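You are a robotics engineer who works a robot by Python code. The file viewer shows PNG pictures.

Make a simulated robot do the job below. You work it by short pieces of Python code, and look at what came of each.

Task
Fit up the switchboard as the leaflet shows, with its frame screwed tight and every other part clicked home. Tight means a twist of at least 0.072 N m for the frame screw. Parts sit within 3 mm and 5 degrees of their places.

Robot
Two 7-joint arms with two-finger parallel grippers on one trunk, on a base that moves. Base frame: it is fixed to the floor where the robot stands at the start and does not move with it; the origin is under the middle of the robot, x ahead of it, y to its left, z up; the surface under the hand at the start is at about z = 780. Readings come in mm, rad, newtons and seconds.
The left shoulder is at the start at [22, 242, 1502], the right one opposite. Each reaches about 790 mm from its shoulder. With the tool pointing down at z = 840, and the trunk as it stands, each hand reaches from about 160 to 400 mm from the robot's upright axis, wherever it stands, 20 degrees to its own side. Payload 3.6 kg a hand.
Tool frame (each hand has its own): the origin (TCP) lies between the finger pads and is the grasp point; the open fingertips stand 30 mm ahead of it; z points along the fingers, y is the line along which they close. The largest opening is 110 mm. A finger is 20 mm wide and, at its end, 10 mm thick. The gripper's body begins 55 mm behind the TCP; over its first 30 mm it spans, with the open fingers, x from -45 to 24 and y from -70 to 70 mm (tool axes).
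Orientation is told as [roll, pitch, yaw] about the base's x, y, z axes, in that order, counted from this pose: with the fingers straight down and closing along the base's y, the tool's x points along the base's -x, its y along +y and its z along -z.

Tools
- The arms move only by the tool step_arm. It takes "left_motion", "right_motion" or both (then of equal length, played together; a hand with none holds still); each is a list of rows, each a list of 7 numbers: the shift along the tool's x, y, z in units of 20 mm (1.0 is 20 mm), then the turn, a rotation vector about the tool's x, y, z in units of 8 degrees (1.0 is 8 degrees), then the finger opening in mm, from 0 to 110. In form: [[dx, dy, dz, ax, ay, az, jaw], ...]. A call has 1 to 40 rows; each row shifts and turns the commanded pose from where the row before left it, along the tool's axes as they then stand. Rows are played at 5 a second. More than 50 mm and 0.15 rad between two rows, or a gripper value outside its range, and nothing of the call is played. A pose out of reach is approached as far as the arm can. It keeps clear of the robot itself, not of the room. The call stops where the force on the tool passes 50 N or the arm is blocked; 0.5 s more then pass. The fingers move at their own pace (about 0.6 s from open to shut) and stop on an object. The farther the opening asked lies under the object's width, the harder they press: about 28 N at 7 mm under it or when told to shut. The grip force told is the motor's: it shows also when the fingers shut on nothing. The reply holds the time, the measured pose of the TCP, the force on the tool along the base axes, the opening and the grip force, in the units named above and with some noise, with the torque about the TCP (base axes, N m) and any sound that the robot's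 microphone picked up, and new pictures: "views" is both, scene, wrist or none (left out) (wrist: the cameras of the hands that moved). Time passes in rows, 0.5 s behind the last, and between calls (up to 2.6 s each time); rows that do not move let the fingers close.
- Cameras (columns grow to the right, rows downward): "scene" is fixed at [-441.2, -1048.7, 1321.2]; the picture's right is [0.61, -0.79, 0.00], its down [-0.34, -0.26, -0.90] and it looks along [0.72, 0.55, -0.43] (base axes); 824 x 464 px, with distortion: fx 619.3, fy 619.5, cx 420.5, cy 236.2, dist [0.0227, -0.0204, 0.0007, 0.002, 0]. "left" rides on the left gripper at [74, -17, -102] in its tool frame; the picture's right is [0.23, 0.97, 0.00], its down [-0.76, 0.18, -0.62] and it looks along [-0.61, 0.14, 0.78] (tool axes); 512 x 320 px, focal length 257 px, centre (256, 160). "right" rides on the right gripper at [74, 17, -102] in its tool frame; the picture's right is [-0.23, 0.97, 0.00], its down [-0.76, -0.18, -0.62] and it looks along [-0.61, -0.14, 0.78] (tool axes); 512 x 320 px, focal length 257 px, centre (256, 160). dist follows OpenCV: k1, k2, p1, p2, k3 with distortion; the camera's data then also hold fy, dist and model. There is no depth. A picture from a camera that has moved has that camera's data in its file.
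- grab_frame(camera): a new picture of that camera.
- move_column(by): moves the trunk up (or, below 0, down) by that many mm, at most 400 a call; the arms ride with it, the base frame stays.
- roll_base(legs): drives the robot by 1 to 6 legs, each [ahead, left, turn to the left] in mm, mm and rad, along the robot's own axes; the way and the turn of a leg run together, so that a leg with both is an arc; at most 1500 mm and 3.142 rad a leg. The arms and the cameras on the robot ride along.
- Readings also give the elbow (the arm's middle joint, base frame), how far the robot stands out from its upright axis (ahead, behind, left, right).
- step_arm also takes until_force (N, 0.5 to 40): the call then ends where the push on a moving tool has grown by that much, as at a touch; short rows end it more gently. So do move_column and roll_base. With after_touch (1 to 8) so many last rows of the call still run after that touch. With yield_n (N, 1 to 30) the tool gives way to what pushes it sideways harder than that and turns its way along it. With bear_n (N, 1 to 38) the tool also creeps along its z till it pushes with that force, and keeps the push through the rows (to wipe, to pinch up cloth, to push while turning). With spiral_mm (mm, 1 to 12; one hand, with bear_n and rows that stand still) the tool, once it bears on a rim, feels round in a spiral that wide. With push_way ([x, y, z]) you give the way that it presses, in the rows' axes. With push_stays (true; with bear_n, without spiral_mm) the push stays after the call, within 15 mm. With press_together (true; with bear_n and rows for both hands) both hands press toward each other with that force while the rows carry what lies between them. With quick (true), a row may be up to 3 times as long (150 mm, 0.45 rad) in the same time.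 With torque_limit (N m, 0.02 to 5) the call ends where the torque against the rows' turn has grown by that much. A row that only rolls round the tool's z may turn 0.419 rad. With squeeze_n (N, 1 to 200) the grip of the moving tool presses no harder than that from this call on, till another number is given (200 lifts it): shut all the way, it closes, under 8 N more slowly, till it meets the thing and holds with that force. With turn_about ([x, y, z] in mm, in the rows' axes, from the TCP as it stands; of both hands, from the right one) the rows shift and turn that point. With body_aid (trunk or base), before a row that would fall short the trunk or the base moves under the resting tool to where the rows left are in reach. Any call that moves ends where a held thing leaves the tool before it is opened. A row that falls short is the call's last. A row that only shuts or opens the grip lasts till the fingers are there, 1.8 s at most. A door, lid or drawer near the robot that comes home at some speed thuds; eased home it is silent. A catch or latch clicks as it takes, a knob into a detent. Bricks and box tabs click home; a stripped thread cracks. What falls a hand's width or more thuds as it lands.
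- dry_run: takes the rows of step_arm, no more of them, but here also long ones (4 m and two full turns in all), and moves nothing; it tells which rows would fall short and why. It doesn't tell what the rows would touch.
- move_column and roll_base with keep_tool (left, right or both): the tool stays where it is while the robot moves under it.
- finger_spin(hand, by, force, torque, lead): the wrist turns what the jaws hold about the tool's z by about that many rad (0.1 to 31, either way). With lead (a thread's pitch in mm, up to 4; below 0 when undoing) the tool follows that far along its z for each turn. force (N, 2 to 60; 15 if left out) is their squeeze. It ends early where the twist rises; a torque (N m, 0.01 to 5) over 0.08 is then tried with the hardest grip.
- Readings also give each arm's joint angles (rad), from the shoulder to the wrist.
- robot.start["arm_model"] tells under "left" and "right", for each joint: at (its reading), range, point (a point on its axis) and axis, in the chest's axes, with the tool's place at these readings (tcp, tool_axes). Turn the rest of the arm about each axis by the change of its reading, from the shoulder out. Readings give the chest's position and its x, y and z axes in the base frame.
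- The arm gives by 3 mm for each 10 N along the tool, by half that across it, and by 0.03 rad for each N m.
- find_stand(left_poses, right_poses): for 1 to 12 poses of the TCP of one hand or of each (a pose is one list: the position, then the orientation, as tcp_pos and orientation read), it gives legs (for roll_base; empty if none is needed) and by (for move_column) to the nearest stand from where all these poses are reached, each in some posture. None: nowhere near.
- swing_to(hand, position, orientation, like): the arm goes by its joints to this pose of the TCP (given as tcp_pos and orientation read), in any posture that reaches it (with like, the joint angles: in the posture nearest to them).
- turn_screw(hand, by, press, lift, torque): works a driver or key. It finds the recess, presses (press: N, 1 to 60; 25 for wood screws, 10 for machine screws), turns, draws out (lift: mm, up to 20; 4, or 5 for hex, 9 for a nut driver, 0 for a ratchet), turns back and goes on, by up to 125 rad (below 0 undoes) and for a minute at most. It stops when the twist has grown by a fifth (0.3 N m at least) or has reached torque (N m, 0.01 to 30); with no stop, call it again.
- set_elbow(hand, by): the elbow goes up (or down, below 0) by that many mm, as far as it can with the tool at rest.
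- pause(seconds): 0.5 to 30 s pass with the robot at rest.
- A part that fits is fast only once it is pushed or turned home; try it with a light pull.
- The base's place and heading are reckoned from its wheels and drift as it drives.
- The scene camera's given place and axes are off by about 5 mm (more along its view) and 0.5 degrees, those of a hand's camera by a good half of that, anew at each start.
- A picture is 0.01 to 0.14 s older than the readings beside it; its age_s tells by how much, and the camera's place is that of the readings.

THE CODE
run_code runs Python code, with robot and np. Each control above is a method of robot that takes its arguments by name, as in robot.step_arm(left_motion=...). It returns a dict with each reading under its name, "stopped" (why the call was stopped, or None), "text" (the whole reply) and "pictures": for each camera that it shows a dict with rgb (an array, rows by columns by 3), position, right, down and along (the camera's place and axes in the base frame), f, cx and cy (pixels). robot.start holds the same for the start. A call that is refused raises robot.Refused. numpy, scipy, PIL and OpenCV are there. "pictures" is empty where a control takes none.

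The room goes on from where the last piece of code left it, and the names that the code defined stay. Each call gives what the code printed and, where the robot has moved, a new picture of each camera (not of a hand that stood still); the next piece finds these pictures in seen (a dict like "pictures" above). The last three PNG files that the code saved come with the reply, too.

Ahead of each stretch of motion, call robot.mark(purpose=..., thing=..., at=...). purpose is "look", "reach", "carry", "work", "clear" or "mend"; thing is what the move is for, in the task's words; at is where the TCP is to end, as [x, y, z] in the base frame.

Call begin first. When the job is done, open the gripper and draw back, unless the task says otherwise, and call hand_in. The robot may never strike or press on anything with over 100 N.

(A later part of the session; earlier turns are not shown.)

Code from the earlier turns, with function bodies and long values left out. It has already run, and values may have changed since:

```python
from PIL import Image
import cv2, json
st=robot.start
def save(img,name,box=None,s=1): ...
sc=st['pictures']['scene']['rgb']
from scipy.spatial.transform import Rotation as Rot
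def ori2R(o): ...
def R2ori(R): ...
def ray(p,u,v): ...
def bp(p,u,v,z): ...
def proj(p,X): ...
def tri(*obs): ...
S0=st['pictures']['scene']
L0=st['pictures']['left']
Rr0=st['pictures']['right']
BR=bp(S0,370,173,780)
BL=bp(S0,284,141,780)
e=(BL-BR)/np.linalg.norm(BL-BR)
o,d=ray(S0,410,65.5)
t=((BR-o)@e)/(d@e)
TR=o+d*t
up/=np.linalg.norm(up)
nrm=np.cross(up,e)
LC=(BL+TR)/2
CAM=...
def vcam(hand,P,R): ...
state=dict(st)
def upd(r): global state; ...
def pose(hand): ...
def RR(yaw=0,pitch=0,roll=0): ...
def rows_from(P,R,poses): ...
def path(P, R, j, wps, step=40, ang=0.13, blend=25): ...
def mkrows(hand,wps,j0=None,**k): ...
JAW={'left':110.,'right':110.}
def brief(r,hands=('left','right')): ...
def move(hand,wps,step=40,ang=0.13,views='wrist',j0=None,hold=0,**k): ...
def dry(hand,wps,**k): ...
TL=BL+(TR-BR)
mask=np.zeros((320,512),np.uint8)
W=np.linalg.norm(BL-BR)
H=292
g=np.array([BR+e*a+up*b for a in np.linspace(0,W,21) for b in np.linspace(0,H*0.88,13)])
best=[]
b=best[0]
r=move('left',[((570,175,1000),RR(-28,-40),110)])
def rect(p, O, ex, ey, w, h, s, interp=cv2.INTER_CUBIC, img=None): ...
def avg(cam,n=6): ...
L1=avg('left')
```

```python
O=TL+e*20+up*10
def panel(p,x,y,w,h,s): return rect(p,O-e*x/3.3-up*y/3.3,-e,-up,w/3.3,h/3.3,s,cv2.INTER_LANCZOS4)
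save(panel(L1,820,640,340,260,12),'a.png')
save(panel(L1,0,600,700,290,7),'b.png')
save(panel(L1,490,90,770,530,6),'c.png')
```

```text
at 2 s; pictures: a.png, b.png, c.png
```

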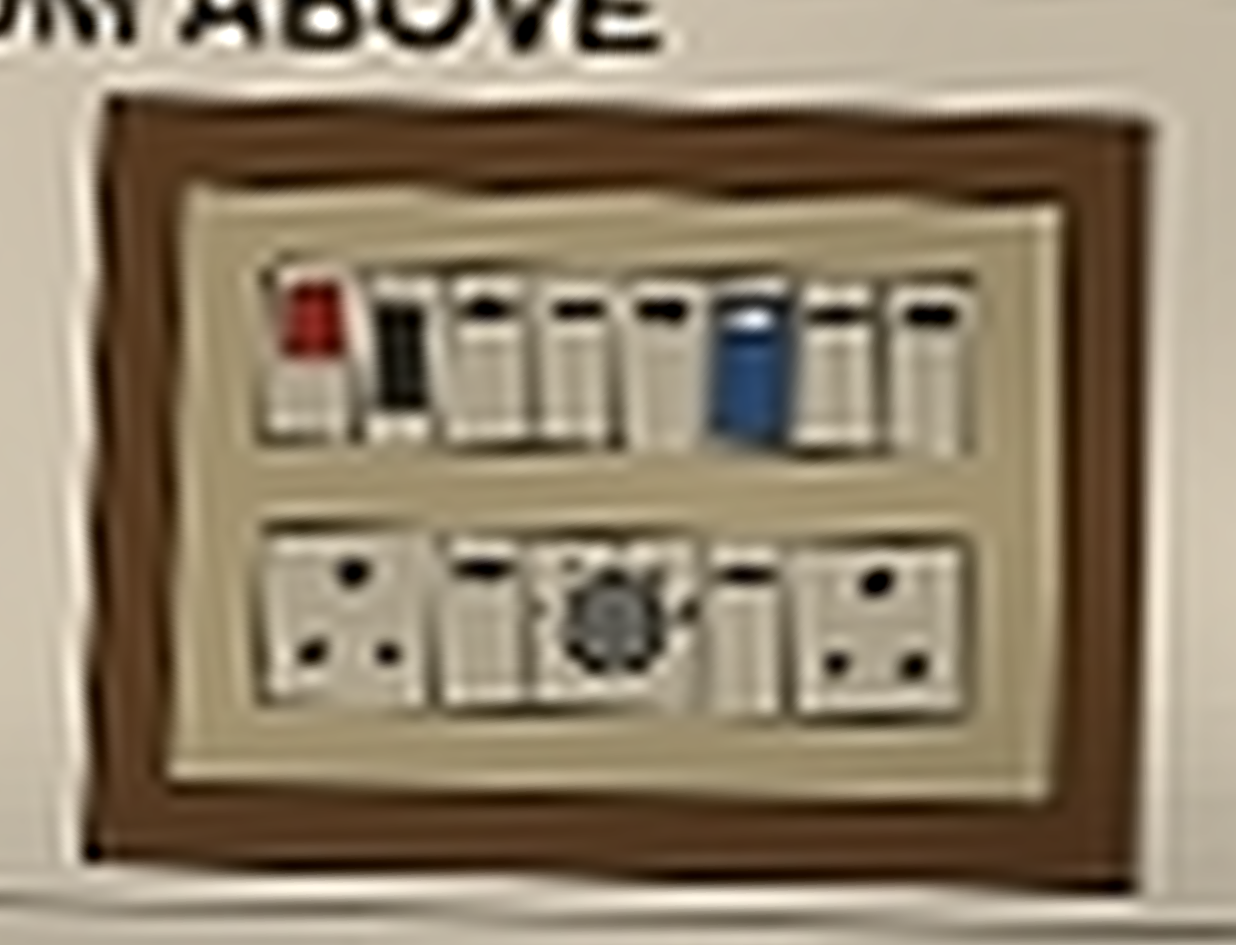

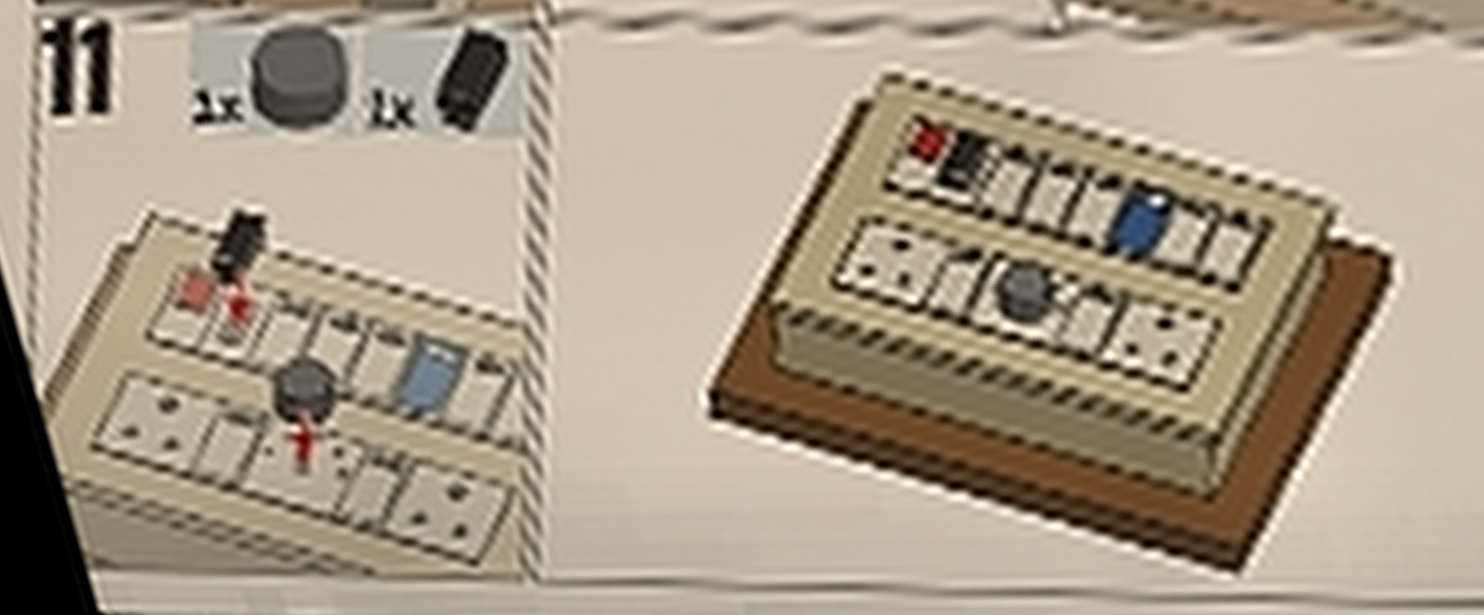

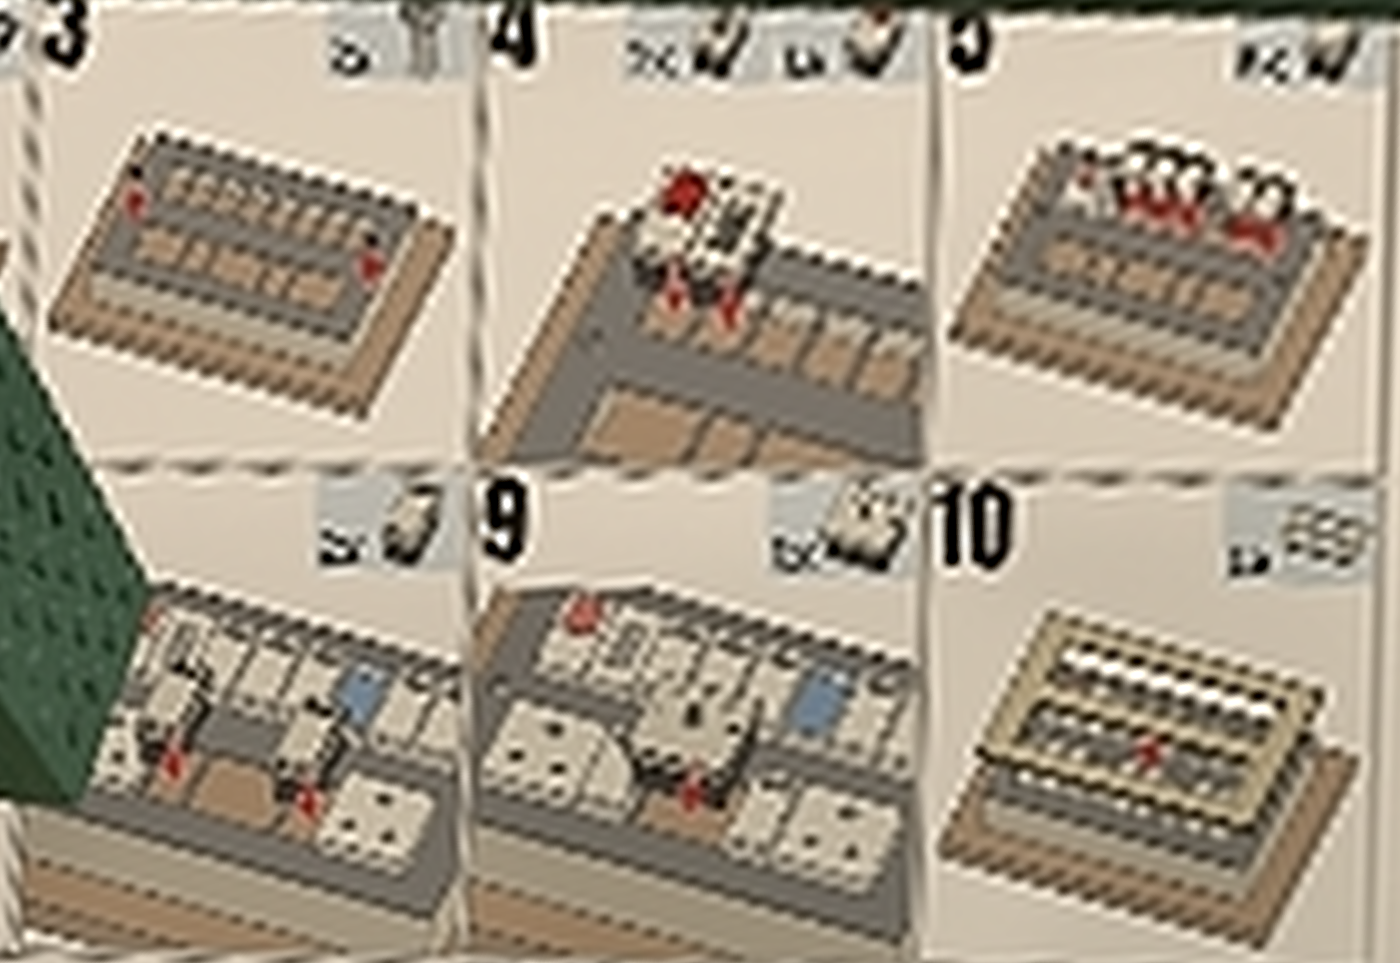

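```python
from PIL import ImageDraw
def top(p,xc,yc,z,w,h,s,grid=20,yaw=0,name=None,marks=(),gain=1.0,interp=cv2.INTER_CUBIC):
    # view from above: up = +x (turned by yaw), right = -y
    c,s_=np.cos(np.radians(yaw)),np.sin(np.radians(yaw))
    ax=np.array([c,s_,0]);ay=np.array([-s_,c,0])
    O=np.array([xc,yc,z])+ax*h/2+ay*w/2
    a=rect(p,O,-ay,-ax,w,h,s,interp)
    if gain!=1: a=np.clip(255*(a/255.)**(1/gain),0,255).astype(np.uint8)
    im=Image.fromarray(a);d=ImageDraw.Draw(im)
    if grid:
        u0=(np.array([xc,yc,0])@ax) if yaw==0 else 0; v0=(np.array([xc,yc,0])@ay) if yaw==0 else 0
        for gx in np.arange(np.ceil((u0-h/2)/grid)*grid,u0+h/2,grid):
            py=(u0+h/2-gx)*s;d.text((2,py-5),'%d'%gx,fill=(255,255,0))
            for gy in np.arange(np.ceil((v0-w/2)/grid)*grid,v0+w/2,grid):
                px=(v0+w/2-gy)*s;d.line([px-3,py,px+3,py],fill=(0,255,255));d.line([px,py-3,px,py+3],fill=(0,255,255))
        for gy in np.arange(np.ceil((v0-w/2)/grid)*grid,v0+w/2,grid):
            d.text(((v0+w/2-gy)*s-10,2),'%d'%gy,fill=(255,255,0))
    for m in marks:
        m=np.atleast_2d(np.array(m,float))
        if m.shape[1]==2: m=np.c_[m,np.full(len(m),z)]
        pts=[((O-q)@ay*s,(O-q)@ax*s) for q in m]
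        if len(pts)==1: x,y=pts[0];d.line([x-7,y,x+7,y],fill=(255,0,255));d.line([x,y-7,x,y+7],fill=(255,0,255))
        else: d.line(pts+[pts[0]],fill=(255,0,255))
    if name: im.save(name)
    return im
# heights by triangulation
print('blue',tri((L0,113,62),(Rr0,406,97),(S0,306,192.5)))
print('socket',tri((L0,195,69),(Rr0,494,68),(S0,273,188)))
print('red',tri((L0,229,164),(S0,297,166)))
print('boxcorner',tri((Rr0,177,39),(S0,348,230)),tri((Rr0,198,163),(S0,405.5,209.5)))
print('post',tri((Rr0,179,115),(S0,380.7,220.4)))
top(L0,440,-20,808,400,300,3.6,name='a.png');top(Rr0,440,-20,808,400,300,3.6,name='b.png')
top(Rr0,400,-380,835,360,280,4,name='c.png')
```

```text
blue (array([455.2, -40.5, 807.3]), [5.5, 4.4, 9.6])
socket (array([443.1,  57.9, 799.8]), [7.1, 5.4, 11.4])
red (array([576.8, 123.5, 804.7]), [10.5, 10.5])
boxcorner (array([ 328.7, -285. ,  822.7]), [1.7, 1.7]) (array([ 474.6, -315.3,  830.3]), [9.1, 9.1])
post (array([ 401.7, -311.5,  829. ]), [8.3, 8.3])
at 2 s; pictures: a.png, b.png, c.png
```

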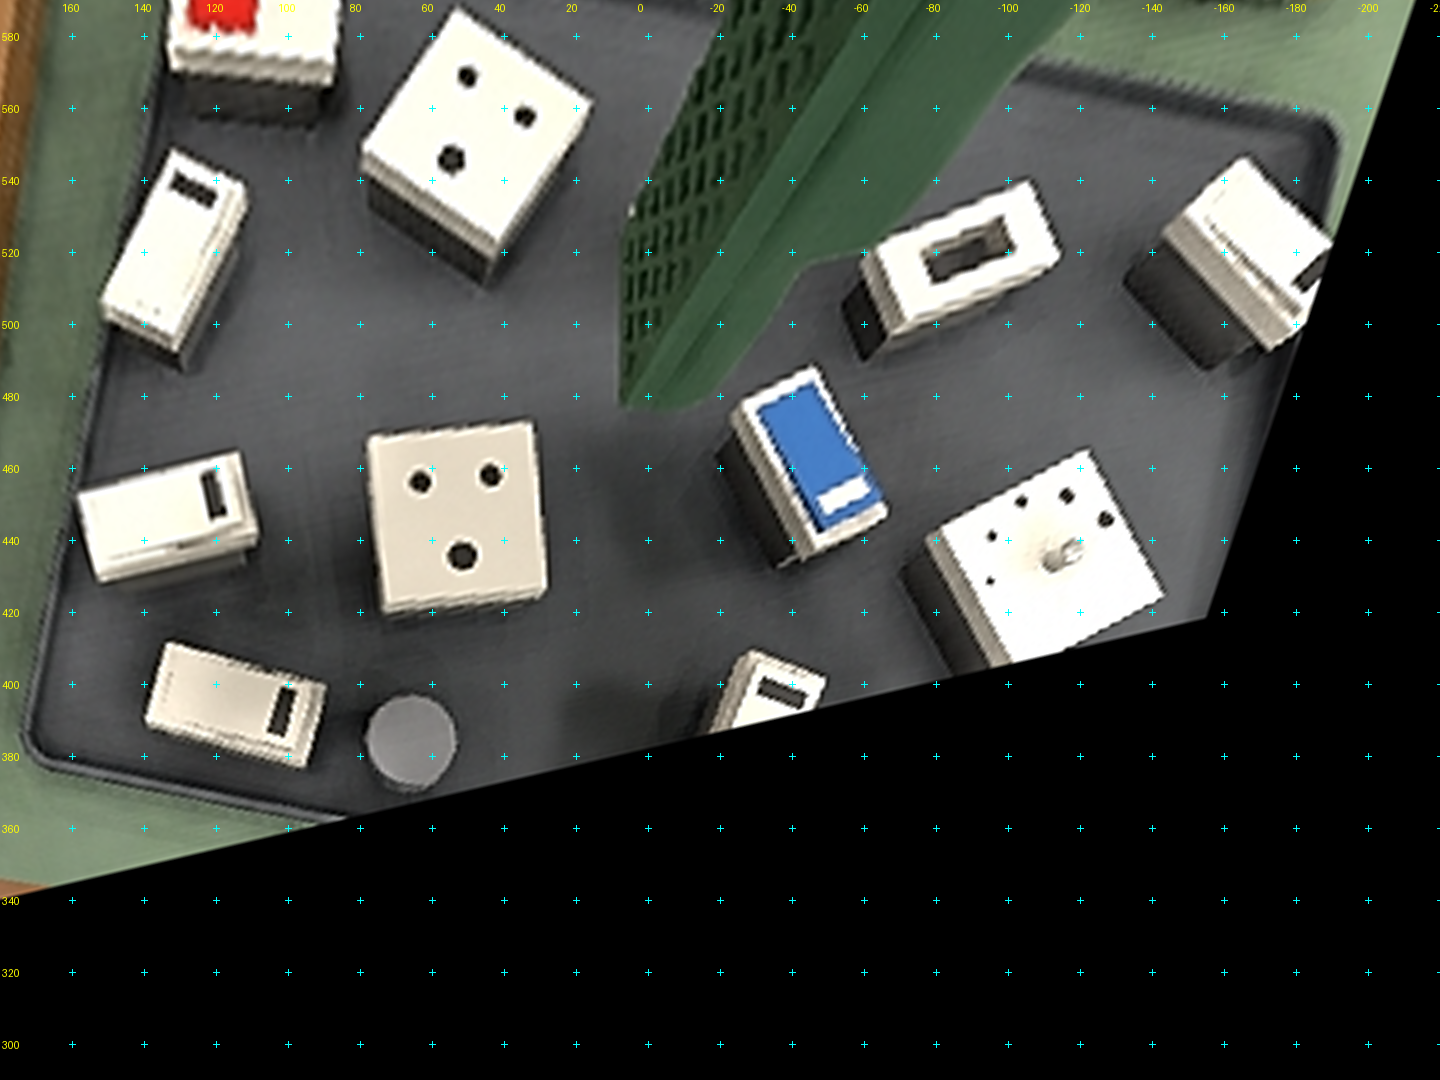

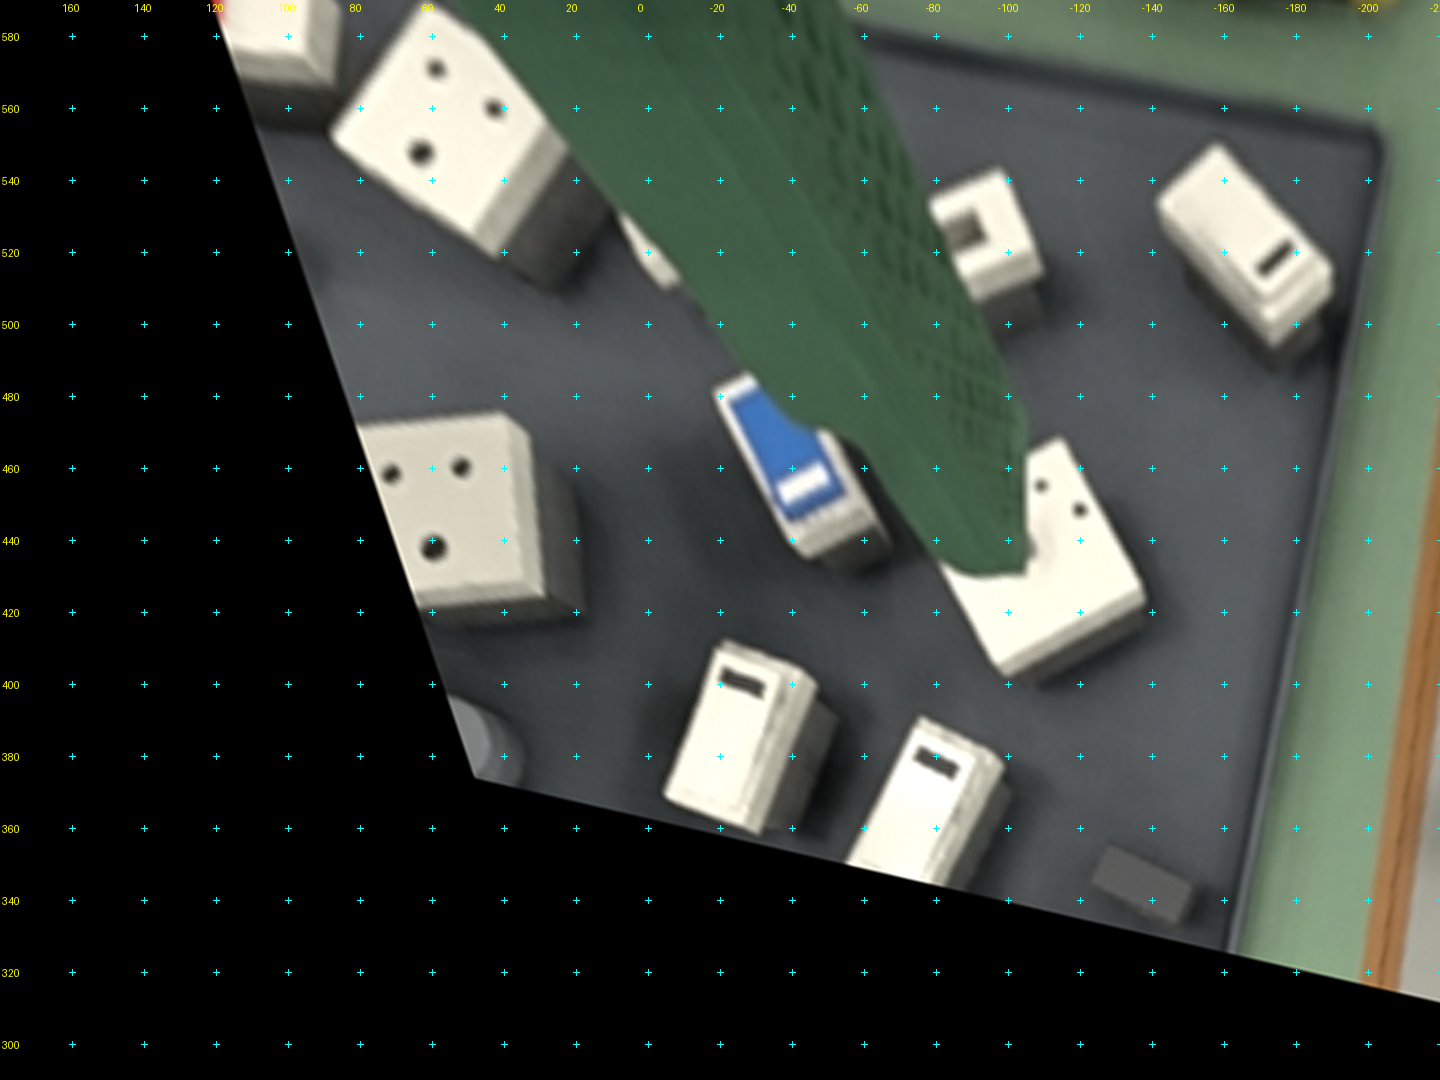

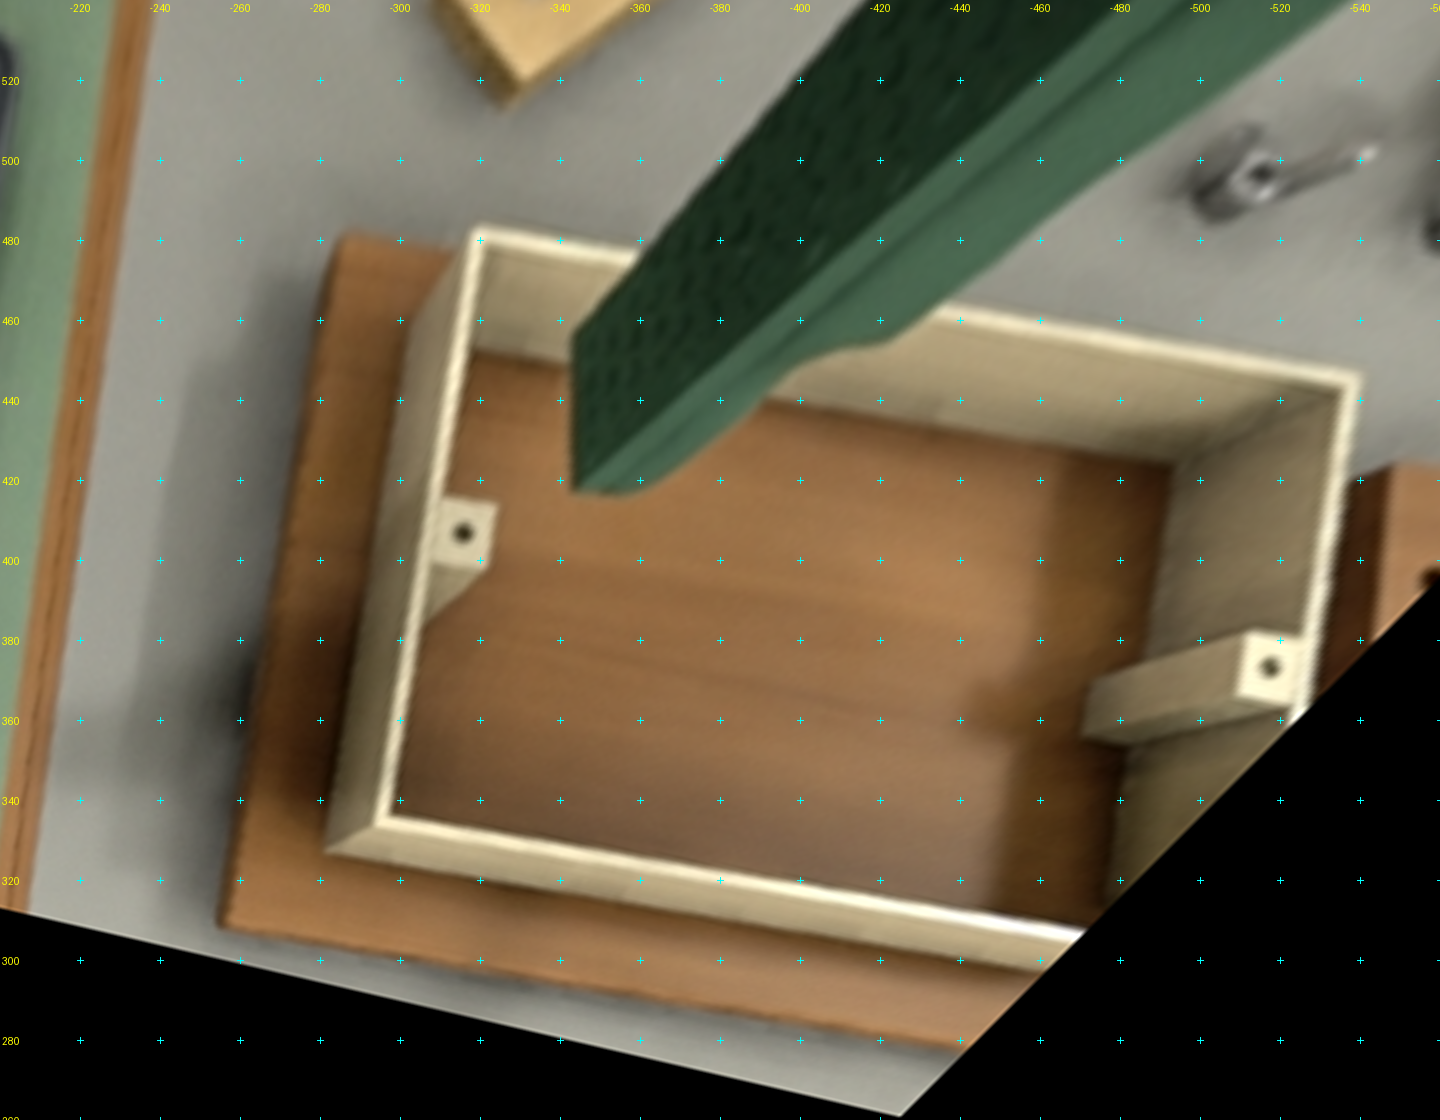

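```python
TH=np.radians(-8.3);U=np.array([np.cos(TH),np.sin(TH),0]);V=np.array([-np.sin(TH),np.cos(TH),0])
uv_=lambda X:np.array([X@U,X@V,X[2]])
for n,(u,v,z) in dict(leg2=(251,383,0),leg2b=(243,379,0),legback=(338,337,0),legback2=(475,427,0),e1=(305,251,780),e2=(640,440,780),e3=(160,172,780),base=(252,463,250),base2=(252,463,150)).items():
    print(n,bp(S0,u,v,z),uv_(bp(S0,u,v,z)))
for (u,v) in[(235,440),(216,380),(200,350),(178,295),(162,280),(143,205),(110,170),(157,40)]:
    o,d=ray(S0,u,v);t=-(o[:2]@d[:2])/(d[:2]@d[:2]);X=o+t*d;print((u,v),'radius',round(np.linalg.norm(X[:2])),'z',round(X[2]))
# front leg by the box, taken to be as far in as leg 2
uL=uv_(bp(S0,243,379,0))[0]
for u,v in[(365,320),(377,320),(391,320),(371,460)]:
    o,d=ray(S0,u,v);t=(uL-o@U)/(d@U);print(uv_(o+t*d))
save(sc,'a.png',(0,200,520,464),2.8)
rp=[[358,-895,830,0,0,-0.2],[390,-417,880,0,0,1.4],[390,-417,1030,0,0,0]]
lp=[[577,110,840,0,0,1.5],[420,-495,870,0,0,-1.73],[395,115,840,0,0,0]]
print(robot.find_stand(left_poses=lp,right_poses=rp)['text'])
```

```text
leg2 [522.2 398.    0. ] [459.2 469.2   0. ]
leg2b [519.3 435.9   0. ] [450.9 506.3   0. ]
legback [886.8 354.7   0. ] [826.3 479.    0. ]
legback2 [ 800.9 -302.     0. ] [ 836.1 -183.2    0. ]
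e1 [ 271.5 -220.2  780. ] [ 300.4 -178.7  780. ]
e2 [ 170.1 -910.8  780. ] [ 299.8 -876.7  780. ]
e3 [356.3 415.1 780. ] [292.6 462.1 780. ]
base [ 160.5 -104.2  250. ] [173.8 -79.9 250. ]
base2 [216.7 -16.  150. ] [216.7  15.5 150. ]
(235, 440) radius 163 z 322
(216, 380) radius 146 z 491
(200, 350) radius 126 z 571
(178, 295) radius 105 z 704
(162, 280) radius 82 z 742
(143, 205) radius 76 z 896
(110, 170) radius 37 z 968
(157, 40) radius 147 z 1176
[ 450.9 -164.3  546.7]
[ 450.9 -206.9  566.7]
[ 450.9 -254.   588.7]
[ 450.9 -162.7  123.7]
legs: [[75.0, -300.0, 0.0], [0.0, 0.0, -0.262]]
by: -300.0
at 2 s; pictures: scene, a.png
```

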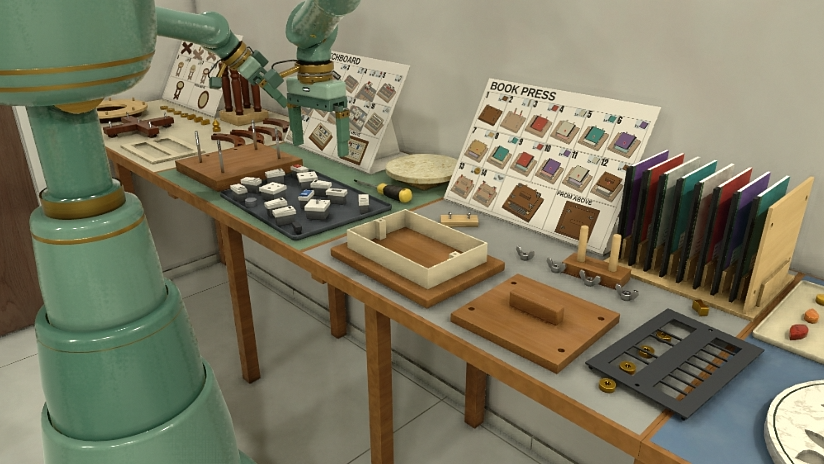

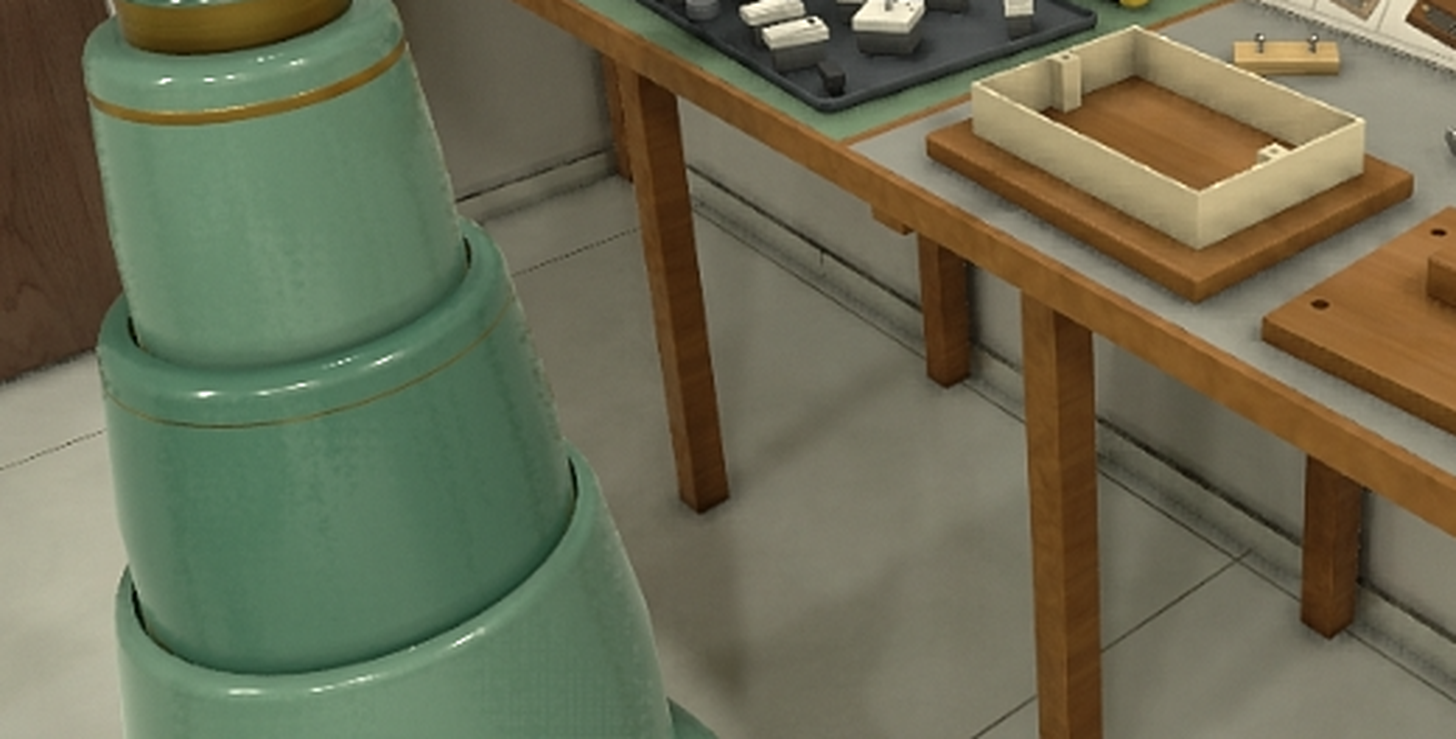

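```python
from scipy.optimize import least_squares
AM=st['arm_model']
def fk(hand,q):
    m=AM[hand];Rm=np.eye(3);t=np.zeros(3);pts=[]
    for i in range(7):
        a=np.array(m['axis'][i]);a=a/np.linalg.norm(a);p=np.array(m['point'][i])
        pts.append(Rm@p+t)
        Ri=Rot.from_rotvec(a*(q[i]-m['at'][i])).as_matrix()
        t=t+Rm@(p-Ri@p);Rm=Rm@Ri
    return Rm@np.array(m['tcp'])+t,Rm@np.array(m['tool_axes']).T,pts
def ik(hand,P,R,chest,head,q0=None,n=3):
    Rc=Rot.from_euler('z',head).as_matrix();Pl=Rc.T@(np.array(P,float)-chest);Rl=Rc.T@R
    rg=np.array(AM[hand]['range']);mid=rg.mean(1);half=(rg[:,1]-rg[:,0])/2
    def f(q):
        p,Rq,_=fk(hand,q)
        return np.r_[p-Pl,200*Rot.from_matrix(Rl.T@Rq).as_rotvec(),0.5*((q-mid)/half)**5]
    best=None;rs=np.random.RandomState(0)
    for k in range(n):
        q=np.array(AM[hand]['at'] if q0 is None else q0,float)
        if k: q=np.clip(q+rs.randn(7)*0.7,rg[:,0]+.05,rg[:,1]-.05)
        s=least_squares(f,q,bounds=(rg[:,0],rg[:,1]),max_nfev=60)
        if best is None or s.cost<best.cost-1e-3: best=s
    return best.x,np.linalg.norm(best.fun[:6]),Rc@fk(hand,best.x)[2][3]+chest
np.set_printoptions(precision=2,suppress=True)
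for (u,v,h,z) in[(80,-320,-8.3,1250),(85,-340,-12,1250),(90,-330,-15,1230)]:
    ch=U*u+V*v+np.array([0,0,z]);print('stand',ch,h)
    for hand,P,yaw in[('left',(577,110,838),0),('left',(520,128,838),60),('left',(412,-498,868),80),('left',(412,-498,868),-99),('left',(345,-495,868),80),('right',(358,-895,815),-12),('right',(390,-417,865),80),('right',(557,-385,835),0),('right',(405,-316,1010),0)]:
        q,err,el=ik(hand,P,RR(yaw),ch,np.radians(h));print(hand,P,yaw,q,round(err,1),el.round())
```

```text
stand [  32.97 -328.2  1250.  ] -8.3
left (577, 110, 838) 0 [ 0.67  0.51  0.06  0.81  0.96 -1.91  0.38] 0.0 [ 300.   32. 1056.]
left (520, 128, 838) 60 [ 0.41  0.79 -0.2   1.16  1.4  -1.88  1.64] 0.0 [ 233.  106. 1055.]
left (412, -498, 868) 80 [ 0.6  -0.4  -0.68  1.04  0.84 -2.1   3.  ] 16.2 [ 241. -255. 1031.]
left (412, -498, 868) -99 [ 1.09 -0.22 -1.55  1.    1.62 -1.72  0.19] 0.0 [ 335. -224. 1112.]
left (345, -495, 868) 80 [ 0.29 -0.4  -0.7   1.39  0.7  -2.21  3.  ] 30.5 [ 167. -244.  988.]
right (358, -895, 815) -12 [ 0.71  1.07 -1.08  1.18  1.7  -1.36  0.52] 0.0 [ 100. -846. 1128.]
right (390, -417, 865) 80 [ 1.04  0.32 -1.55  1.66  1.61 -1.78  0.38] 0.0 [ 269. -677. 1097.]
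right (557, -385, 835) 0 [ 1.13 -0.35 -1.42  0.19  1.59 -1.42  0.84] 7.8 [ 293. -476. 1134.]
right (405, -316, 1010) 0 [ 1.48  0.03 -1.62  1.57  2.05 -1.83  1.98] 0.0 [ 328. -595. 1219.]
stand [  35.03 -348.71 1250.  ] -12
left (577, 110, 838) 0 [ 0.58  0.74 -0.2   0.87  1.29 -1.81  0.44] 0.0 [ 296.   55. 1071.]
left (520, 128, 838) 60 [ 0.27  0.85 -0.07  1.18  1.43 -1.86  1.6 ] 0.0 [ 234.   95. 1059.]
left (412, -498, 868) 80 [ 0.45 -0.4  -0.51  1.24  0.73 -2.26  3.  ] 10.5 [ 219. -279. 1008.]
left (412, -498, 868) -99 [ 1.08 -0.05 -1.54  1.21  1.63 -1.75  0.3 ] 0.0 [ 363. -217. 1105.]
left (345, -495, 868) 80 [ 0.19 -0.4  -0.6   1.52  0.64 -2.31  3.  ] 23.5 [ 151. -266.  979.]
right (358, -895, 815) -12 [ 0.75  0.98 -1.1   1.2   1.66 -1.43  0.58] 0.0 [  94. -858. 1117.]
right (390, -417, 865) 80 [ 1.05  0.19 -1.57  1.57  1.61 -1.79  0.36] 0.0 [ 262. -674. 1095.]
right (557, -385, 835) 0 [ 1.14 -0.4  -1.57  0.24  1.67 -1.37  0.87] 21.4 [ 280. -496. 1134.]
right (405, -316, 1010) 0 [ 1.45 -0.11 -1.6   1.45  2.05 -1.87  1.95] 0.0 [ 315. -591. 1212.]
stand [  41.42 -339.54 1230.  ] -15
left (577, 110, 838) 0 [ 0.42  0.67  0.17  1.09  1.22 -2.07  0.54] 0.0 [ 294.   49. 1022.]
left (520, 128, 838) 60 [ 0.11  0.79  0.22  1.35  1.43 -2.06  1.69] 0.0 [ 233.   94. 1020.]
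left (412, -498, 868) 80 [ 0.41 -0.4  -0.47  1.36  0.72 -2.32  3.  ] 21.9 [ 219. -276.  982.]
left (412, -498, 868) -99 [ 1.12 -0.   -1.54  1.3   1.69 -1.78  0.41] 0.0 [ 388. -212. 1096.]
left (345, -495, 868) 80 [ 0.15 -0.4  -0.58  1.62  0.63 -2.34  3.  ] 34.8 [ 152. -260.  956.]
right (358, -895, 815) -12 [ 0.82  0.95 -1.11  1.19  1.68 -1.5   0.58] 0.0 [  89. -849. 1101.]
right (390, -417, 865) 80 [ 1.11  0.17 -1.59  1.61  1.67 -1.81  0.36] 0.0 [ 261. -674. 1090.]
right (557, -385, 835) 0 [ 1.17 -0.4  -1.57  0.32  1.7  -1.43  0.91] 18.3 [ 281. -500. 1122.]
right (405, -316, 1010) 0 [ 1.5  -0.13 -1.59  1.47  2.1  -1.88  1.94] 0.0 [ 310. -589. 1208.]
at 2 s; pictures: none, as the robot has not moved
```

```python
ch=U*95+V*(-325)+np.array([0,0,1210]);hd=np.radians(-10)
bad=0
for hand,P,yaw in[('left',(577,110,838),0),('left',(412,-498,868),-99),('left',(345,-495,868),-99),('right',(358,-895,815),-12),('right',(390,-417,865),80),('right',(557,-385,835),0),('left',(557,-385,835),-45),('left',(590,-160,800),-100),('right',(405,-316,990),0),('right',(372,-517,990),0)]:
    q,err,el=ik(hand,P,RR(yaw),ch,hd);print(hand,P,yaw,q,round(err,1),el.round());bad=max(bad,err)
assert bad<1
robot.mark(purpose='clear',thing='leaflet',at=[350,290,1030])
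r=move('left',[((350,290,1030),RR(0,0),110)])
L2=avg('left',3)
x0,y0,h0=state['robot x, y, heading'];th=hd-h0
d=ch[:2]-[x0,y0];a=-(h0+th/2);leg=np.array([[np.cos(a),-np.sin(a)],[np.sin(a),np.cos(a)]])@d/np.sinc(th/2/np.pi)
print(leg,th)
robot.mark(purpose='reach',thing='frame',at=[358,-895,900])
r=upd(robot.roll_base(legs=[[float(leg[0]),float(leg[1]),float(th)]]));print(r['text'])
```

```text
left (577, 110, 838) 0 [ 0.58  0.81 -0.29  1.08  1.47 -1.95  0.64] 0.0 [ 288.   91. 1039.]
left (412, -498, 868) -99 [ 1.17 -0.11 -1.56  1.24  1.74 -1.81  0.37] 0.0 [ 375. -213. 1090.]
left (345, -495, 868) -99 [ 1.13 -0.1  -1.6   1.47  1.73 -1.87  0.62] 0.0 [ 372. -208. 1079.]
right (358, -895, 815) -12 [ 0.72  1.14 -1.05  1.35  1.73 -1.48  0.63] 0.0 [  88. -865. 1105.]
right (390, -417, 865) 80 [ 1.16  0.29 -1.61  1.76  1.73 -1.81  0.48] 0.0 [ 291. -687. 1088.]
right (557, -385, 835) 0 [ 1.19 -0.25 -1.49  0.51  1.71 -1.59  1.08] 0.0 [ 313. -521. 1102.]
left (557, -385, 835) -45 [ 1.13  0.07 -1.4   0.93  1.65 -1.7   0.76] 0.0 [ 388. -157. 1081.]
left (590, -160, 800) -100 [ 0.76  0.46 -0.78  1.17  1.4  -1.89 -0.55] 0.0 [ 339.  -18. 1015.]
right (405, -316, 990) 0 [ 1.53 -0.02 -1.63  1.59  2.11 -1.83  2.01] 0.0 [ 337. -597. 1197.]
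right (372, -517, 990) 0 [ 1.47  0.64 -1.56  2.08  2.09 -1.91  1.88] 0.0 [ 258. -783. 1184.]
left pos [351.2, 292.0, 1031.1] ori [ 0.06 -0.17 -0.11] F [0.4, -0.5, -0.4] T [0.01, 0.0, -0.02] w 110.1 g 0.1
t 3.9 stopped None ["left joints allow a turn about the tool's z of: [4.189, -2.094]"]
[  75.86 -333.81] -0.17853292519943295
time_s: 6.9
left_tcp_pos: [440.9, -106.9, 1031.6]
left_orientation: [-0.001, 0.0, -0.177]
left_ft_force: [-0.1, 1.2, 0.3]
left_wrist_torque: [-0.04, 0.0, 0.0]
left_grip_width: 110.1
left_grip_force: 0.0
left_joint angles: [0.072, 0.398, -0.225, 1.719, 1.112, -2.082, 0.969]
left_elbow: [172.9, 4.0, 1215.0]
right_tcp_pos: [357.4, -601.1, 1002.1]
right_orientation: [0.0, -0.001, -0.171]
right_ft_force: [1.1, 0.4, 0.4]
right_wrist_torque: [0.03, 0.01, -0.01]
right_grip_width: 110.0
right_grip_force: 0.1
right_joint angles: [0.764, 0.696, -1.48, 1.623, 1.304, -1.408, 1.433]
right_elbow: [170.6, -781.2, 1317.5]
trunk travel left (down, up): [-616.0, 147.0]
robot x, y, heading: [45.4, -333.3, -0.176]
stands out: [411.0, 302.0, 425.0, 487.0]
chest position: [46.8, -335.3, 1502.9]
chest axes: [[0.9851, -0.172, -0.0055], [0.172, 0.9851, -0.0004], [0.0055, -0.0005, 1.0]]
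at 7 s; pictures: scene, right, left
```

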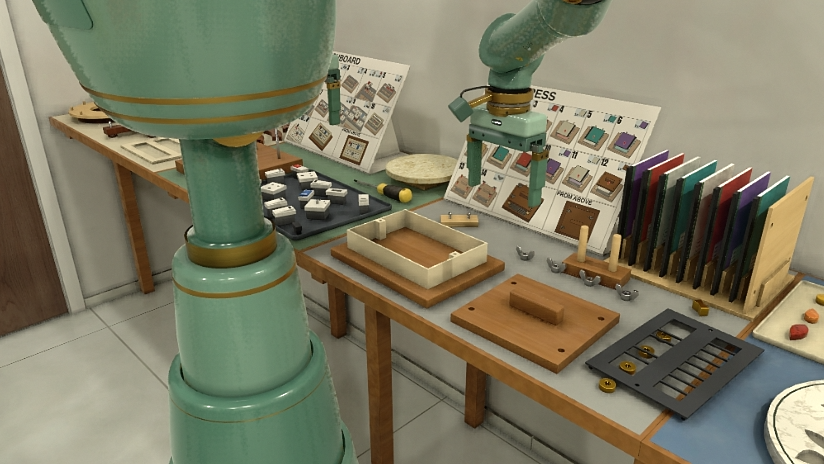

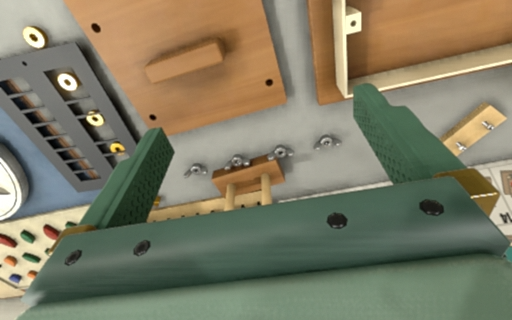

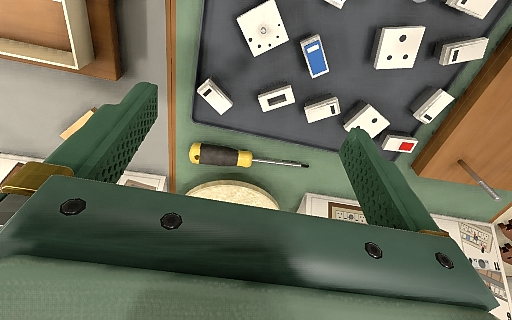

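```python
R1a=avg('right',3);L3a=avg('left',3)
r=upd(robot.move_column(by=-290,keep_tool='both'));print(r['text'])
R1=avg('right',6);L3=avg('left',6);S1=avg('scene',6)
top(R1,360,-880,793,300,300,4,name='a.png');top(S1,360,-880,793,300,300,4,name='b.png')
```

```text
time_s: 11.8
left_tcp_pos: [440.1, -107.7, 1031.5]
left_orientation: [-0.001, 0.0, -0.177]
left_ft_force: [0.8, -0.3, -0.3]
left_wrist_torque: [0.03, 0.03, 0.0]
left_grip_width: 110.1
left_grip_force: 0.1
left_joint angles: [0.888, 1.075, -0.597, 2.328, 2.527, -2.602, 2.114]
left_elbow: [323.0, 133.4, 1111.2]
right_tcp_pos: [357.7, -601.4, 1002.4]
right_orientation: [0.0, -0.001, -0.171]
right_ft_force: [-0.2, -0.2, 0.2]
right_wrist_torque: [0.0, -0.02, -0.01]
right_grip_width: 110.0
right_grip_force: 0.0
right_joint angles: [1.463, 0.96, -1.381, 2.321, 2.157, -2.04, 2.028]
right_elbow: [220.7, -854.8, 1172.8]
trunk travel left (down, up): [-326.0, 437.0]
robot x, y, heading: [45.4, -333.2, -0.176]
stands out: [413.0, 302.0, 584.0, 547.0]
chest position: [88.7, -342.6, 1214.6]
chest axes: [[0.9775, -0.1707, -0.1239], [0.172, 0.9851, 0.0], [0.122, -0.0213, 0.9923]]
at 12 s; pictures: scene, a.png, b.png
```

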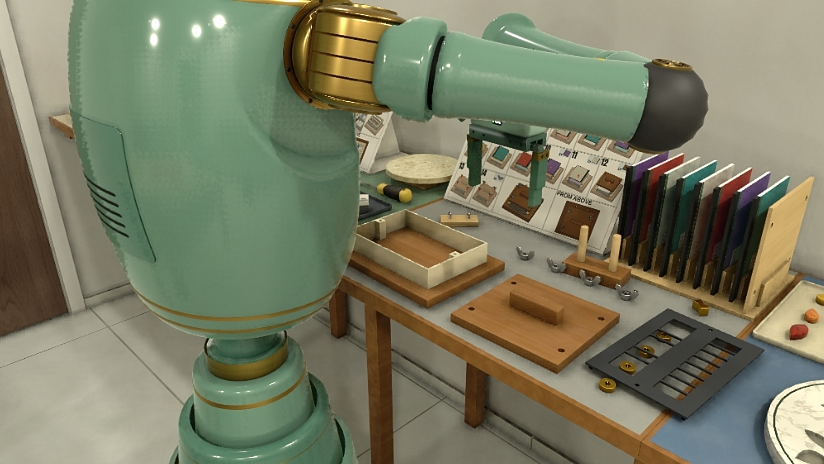

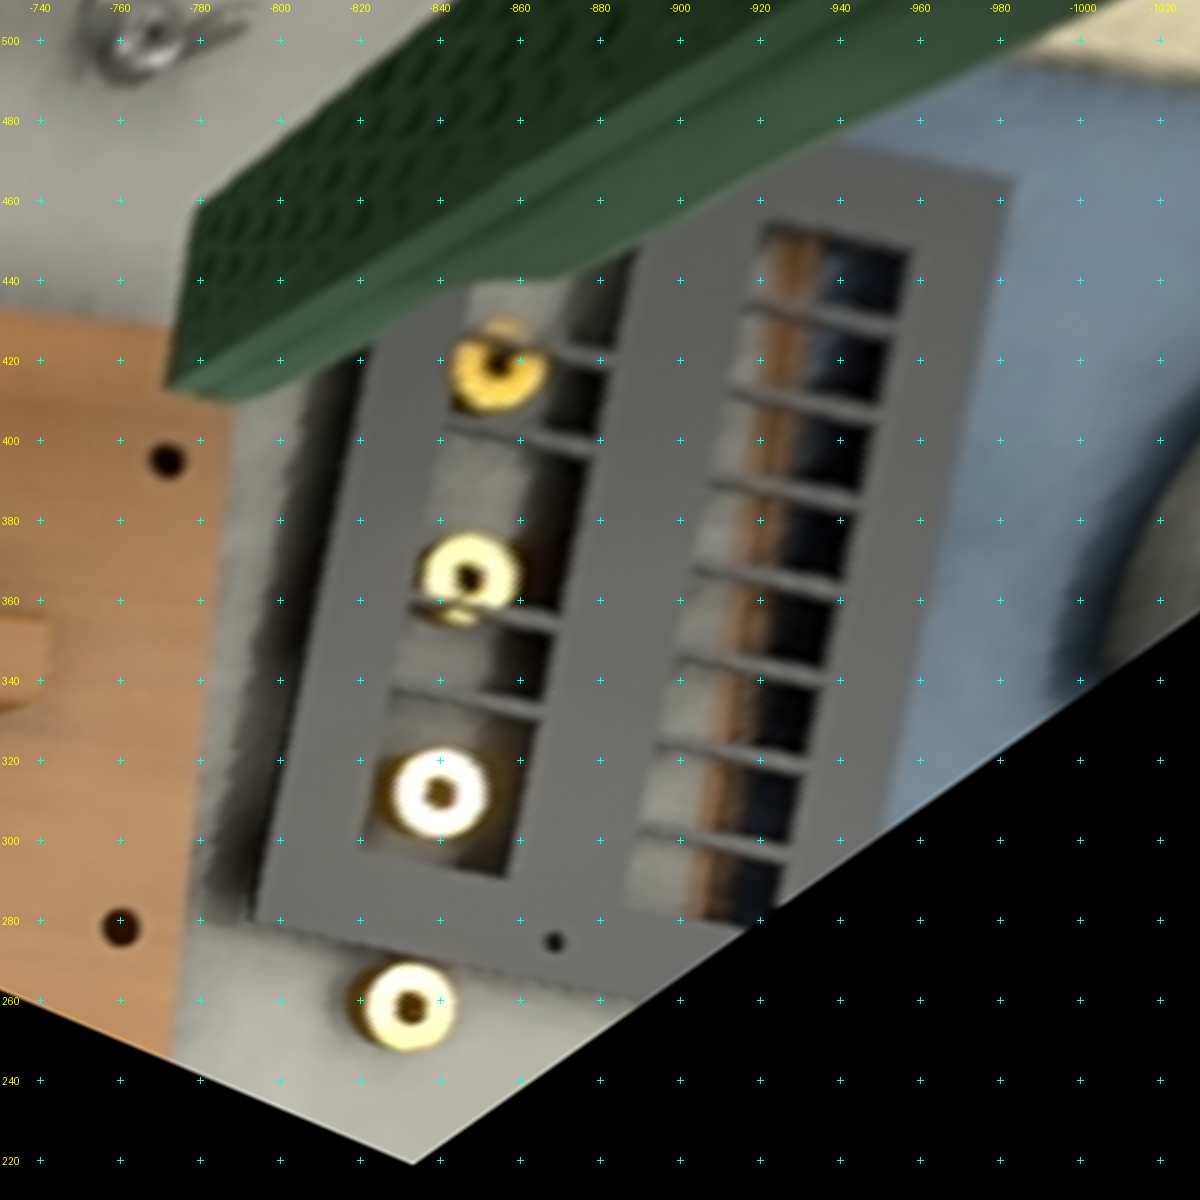

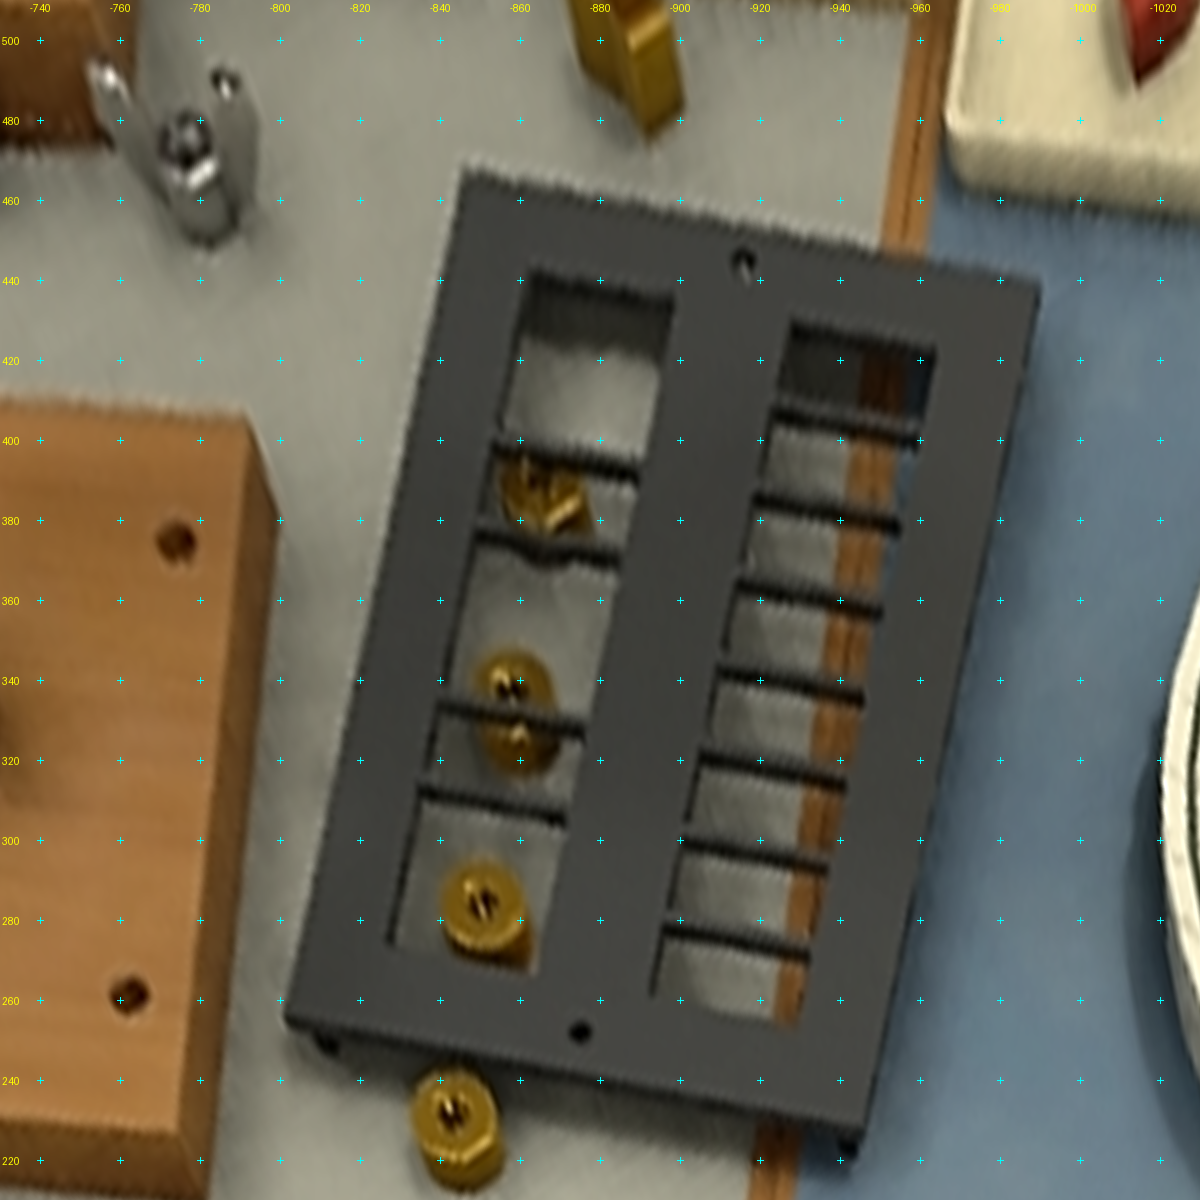

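```python
robot.mark(purpose='reach',thing='frame',at=[371,-915,822])
r=move('right',[((318,-885,915),RR(-11.5),110)])
R2=avg('right',6)
top(R2,370,-890,793,220,260,5,name='a.png')
save(R2['rgb'],'b.png',None,3)
```

```text
right pos [318.0, -885.9, 914.6] ori [  0.46   0.11 -11.52] F [0.0, 0.3, -0.6] T [-0.01, 0.0, 0.01] w 110.0 g 0.0
t 13.9 stopped None ["right joints allow a turn about the tool's z of: [2.094, -3.665]"]
at 14 s; pictures: scene, right, a.png, b.png
```

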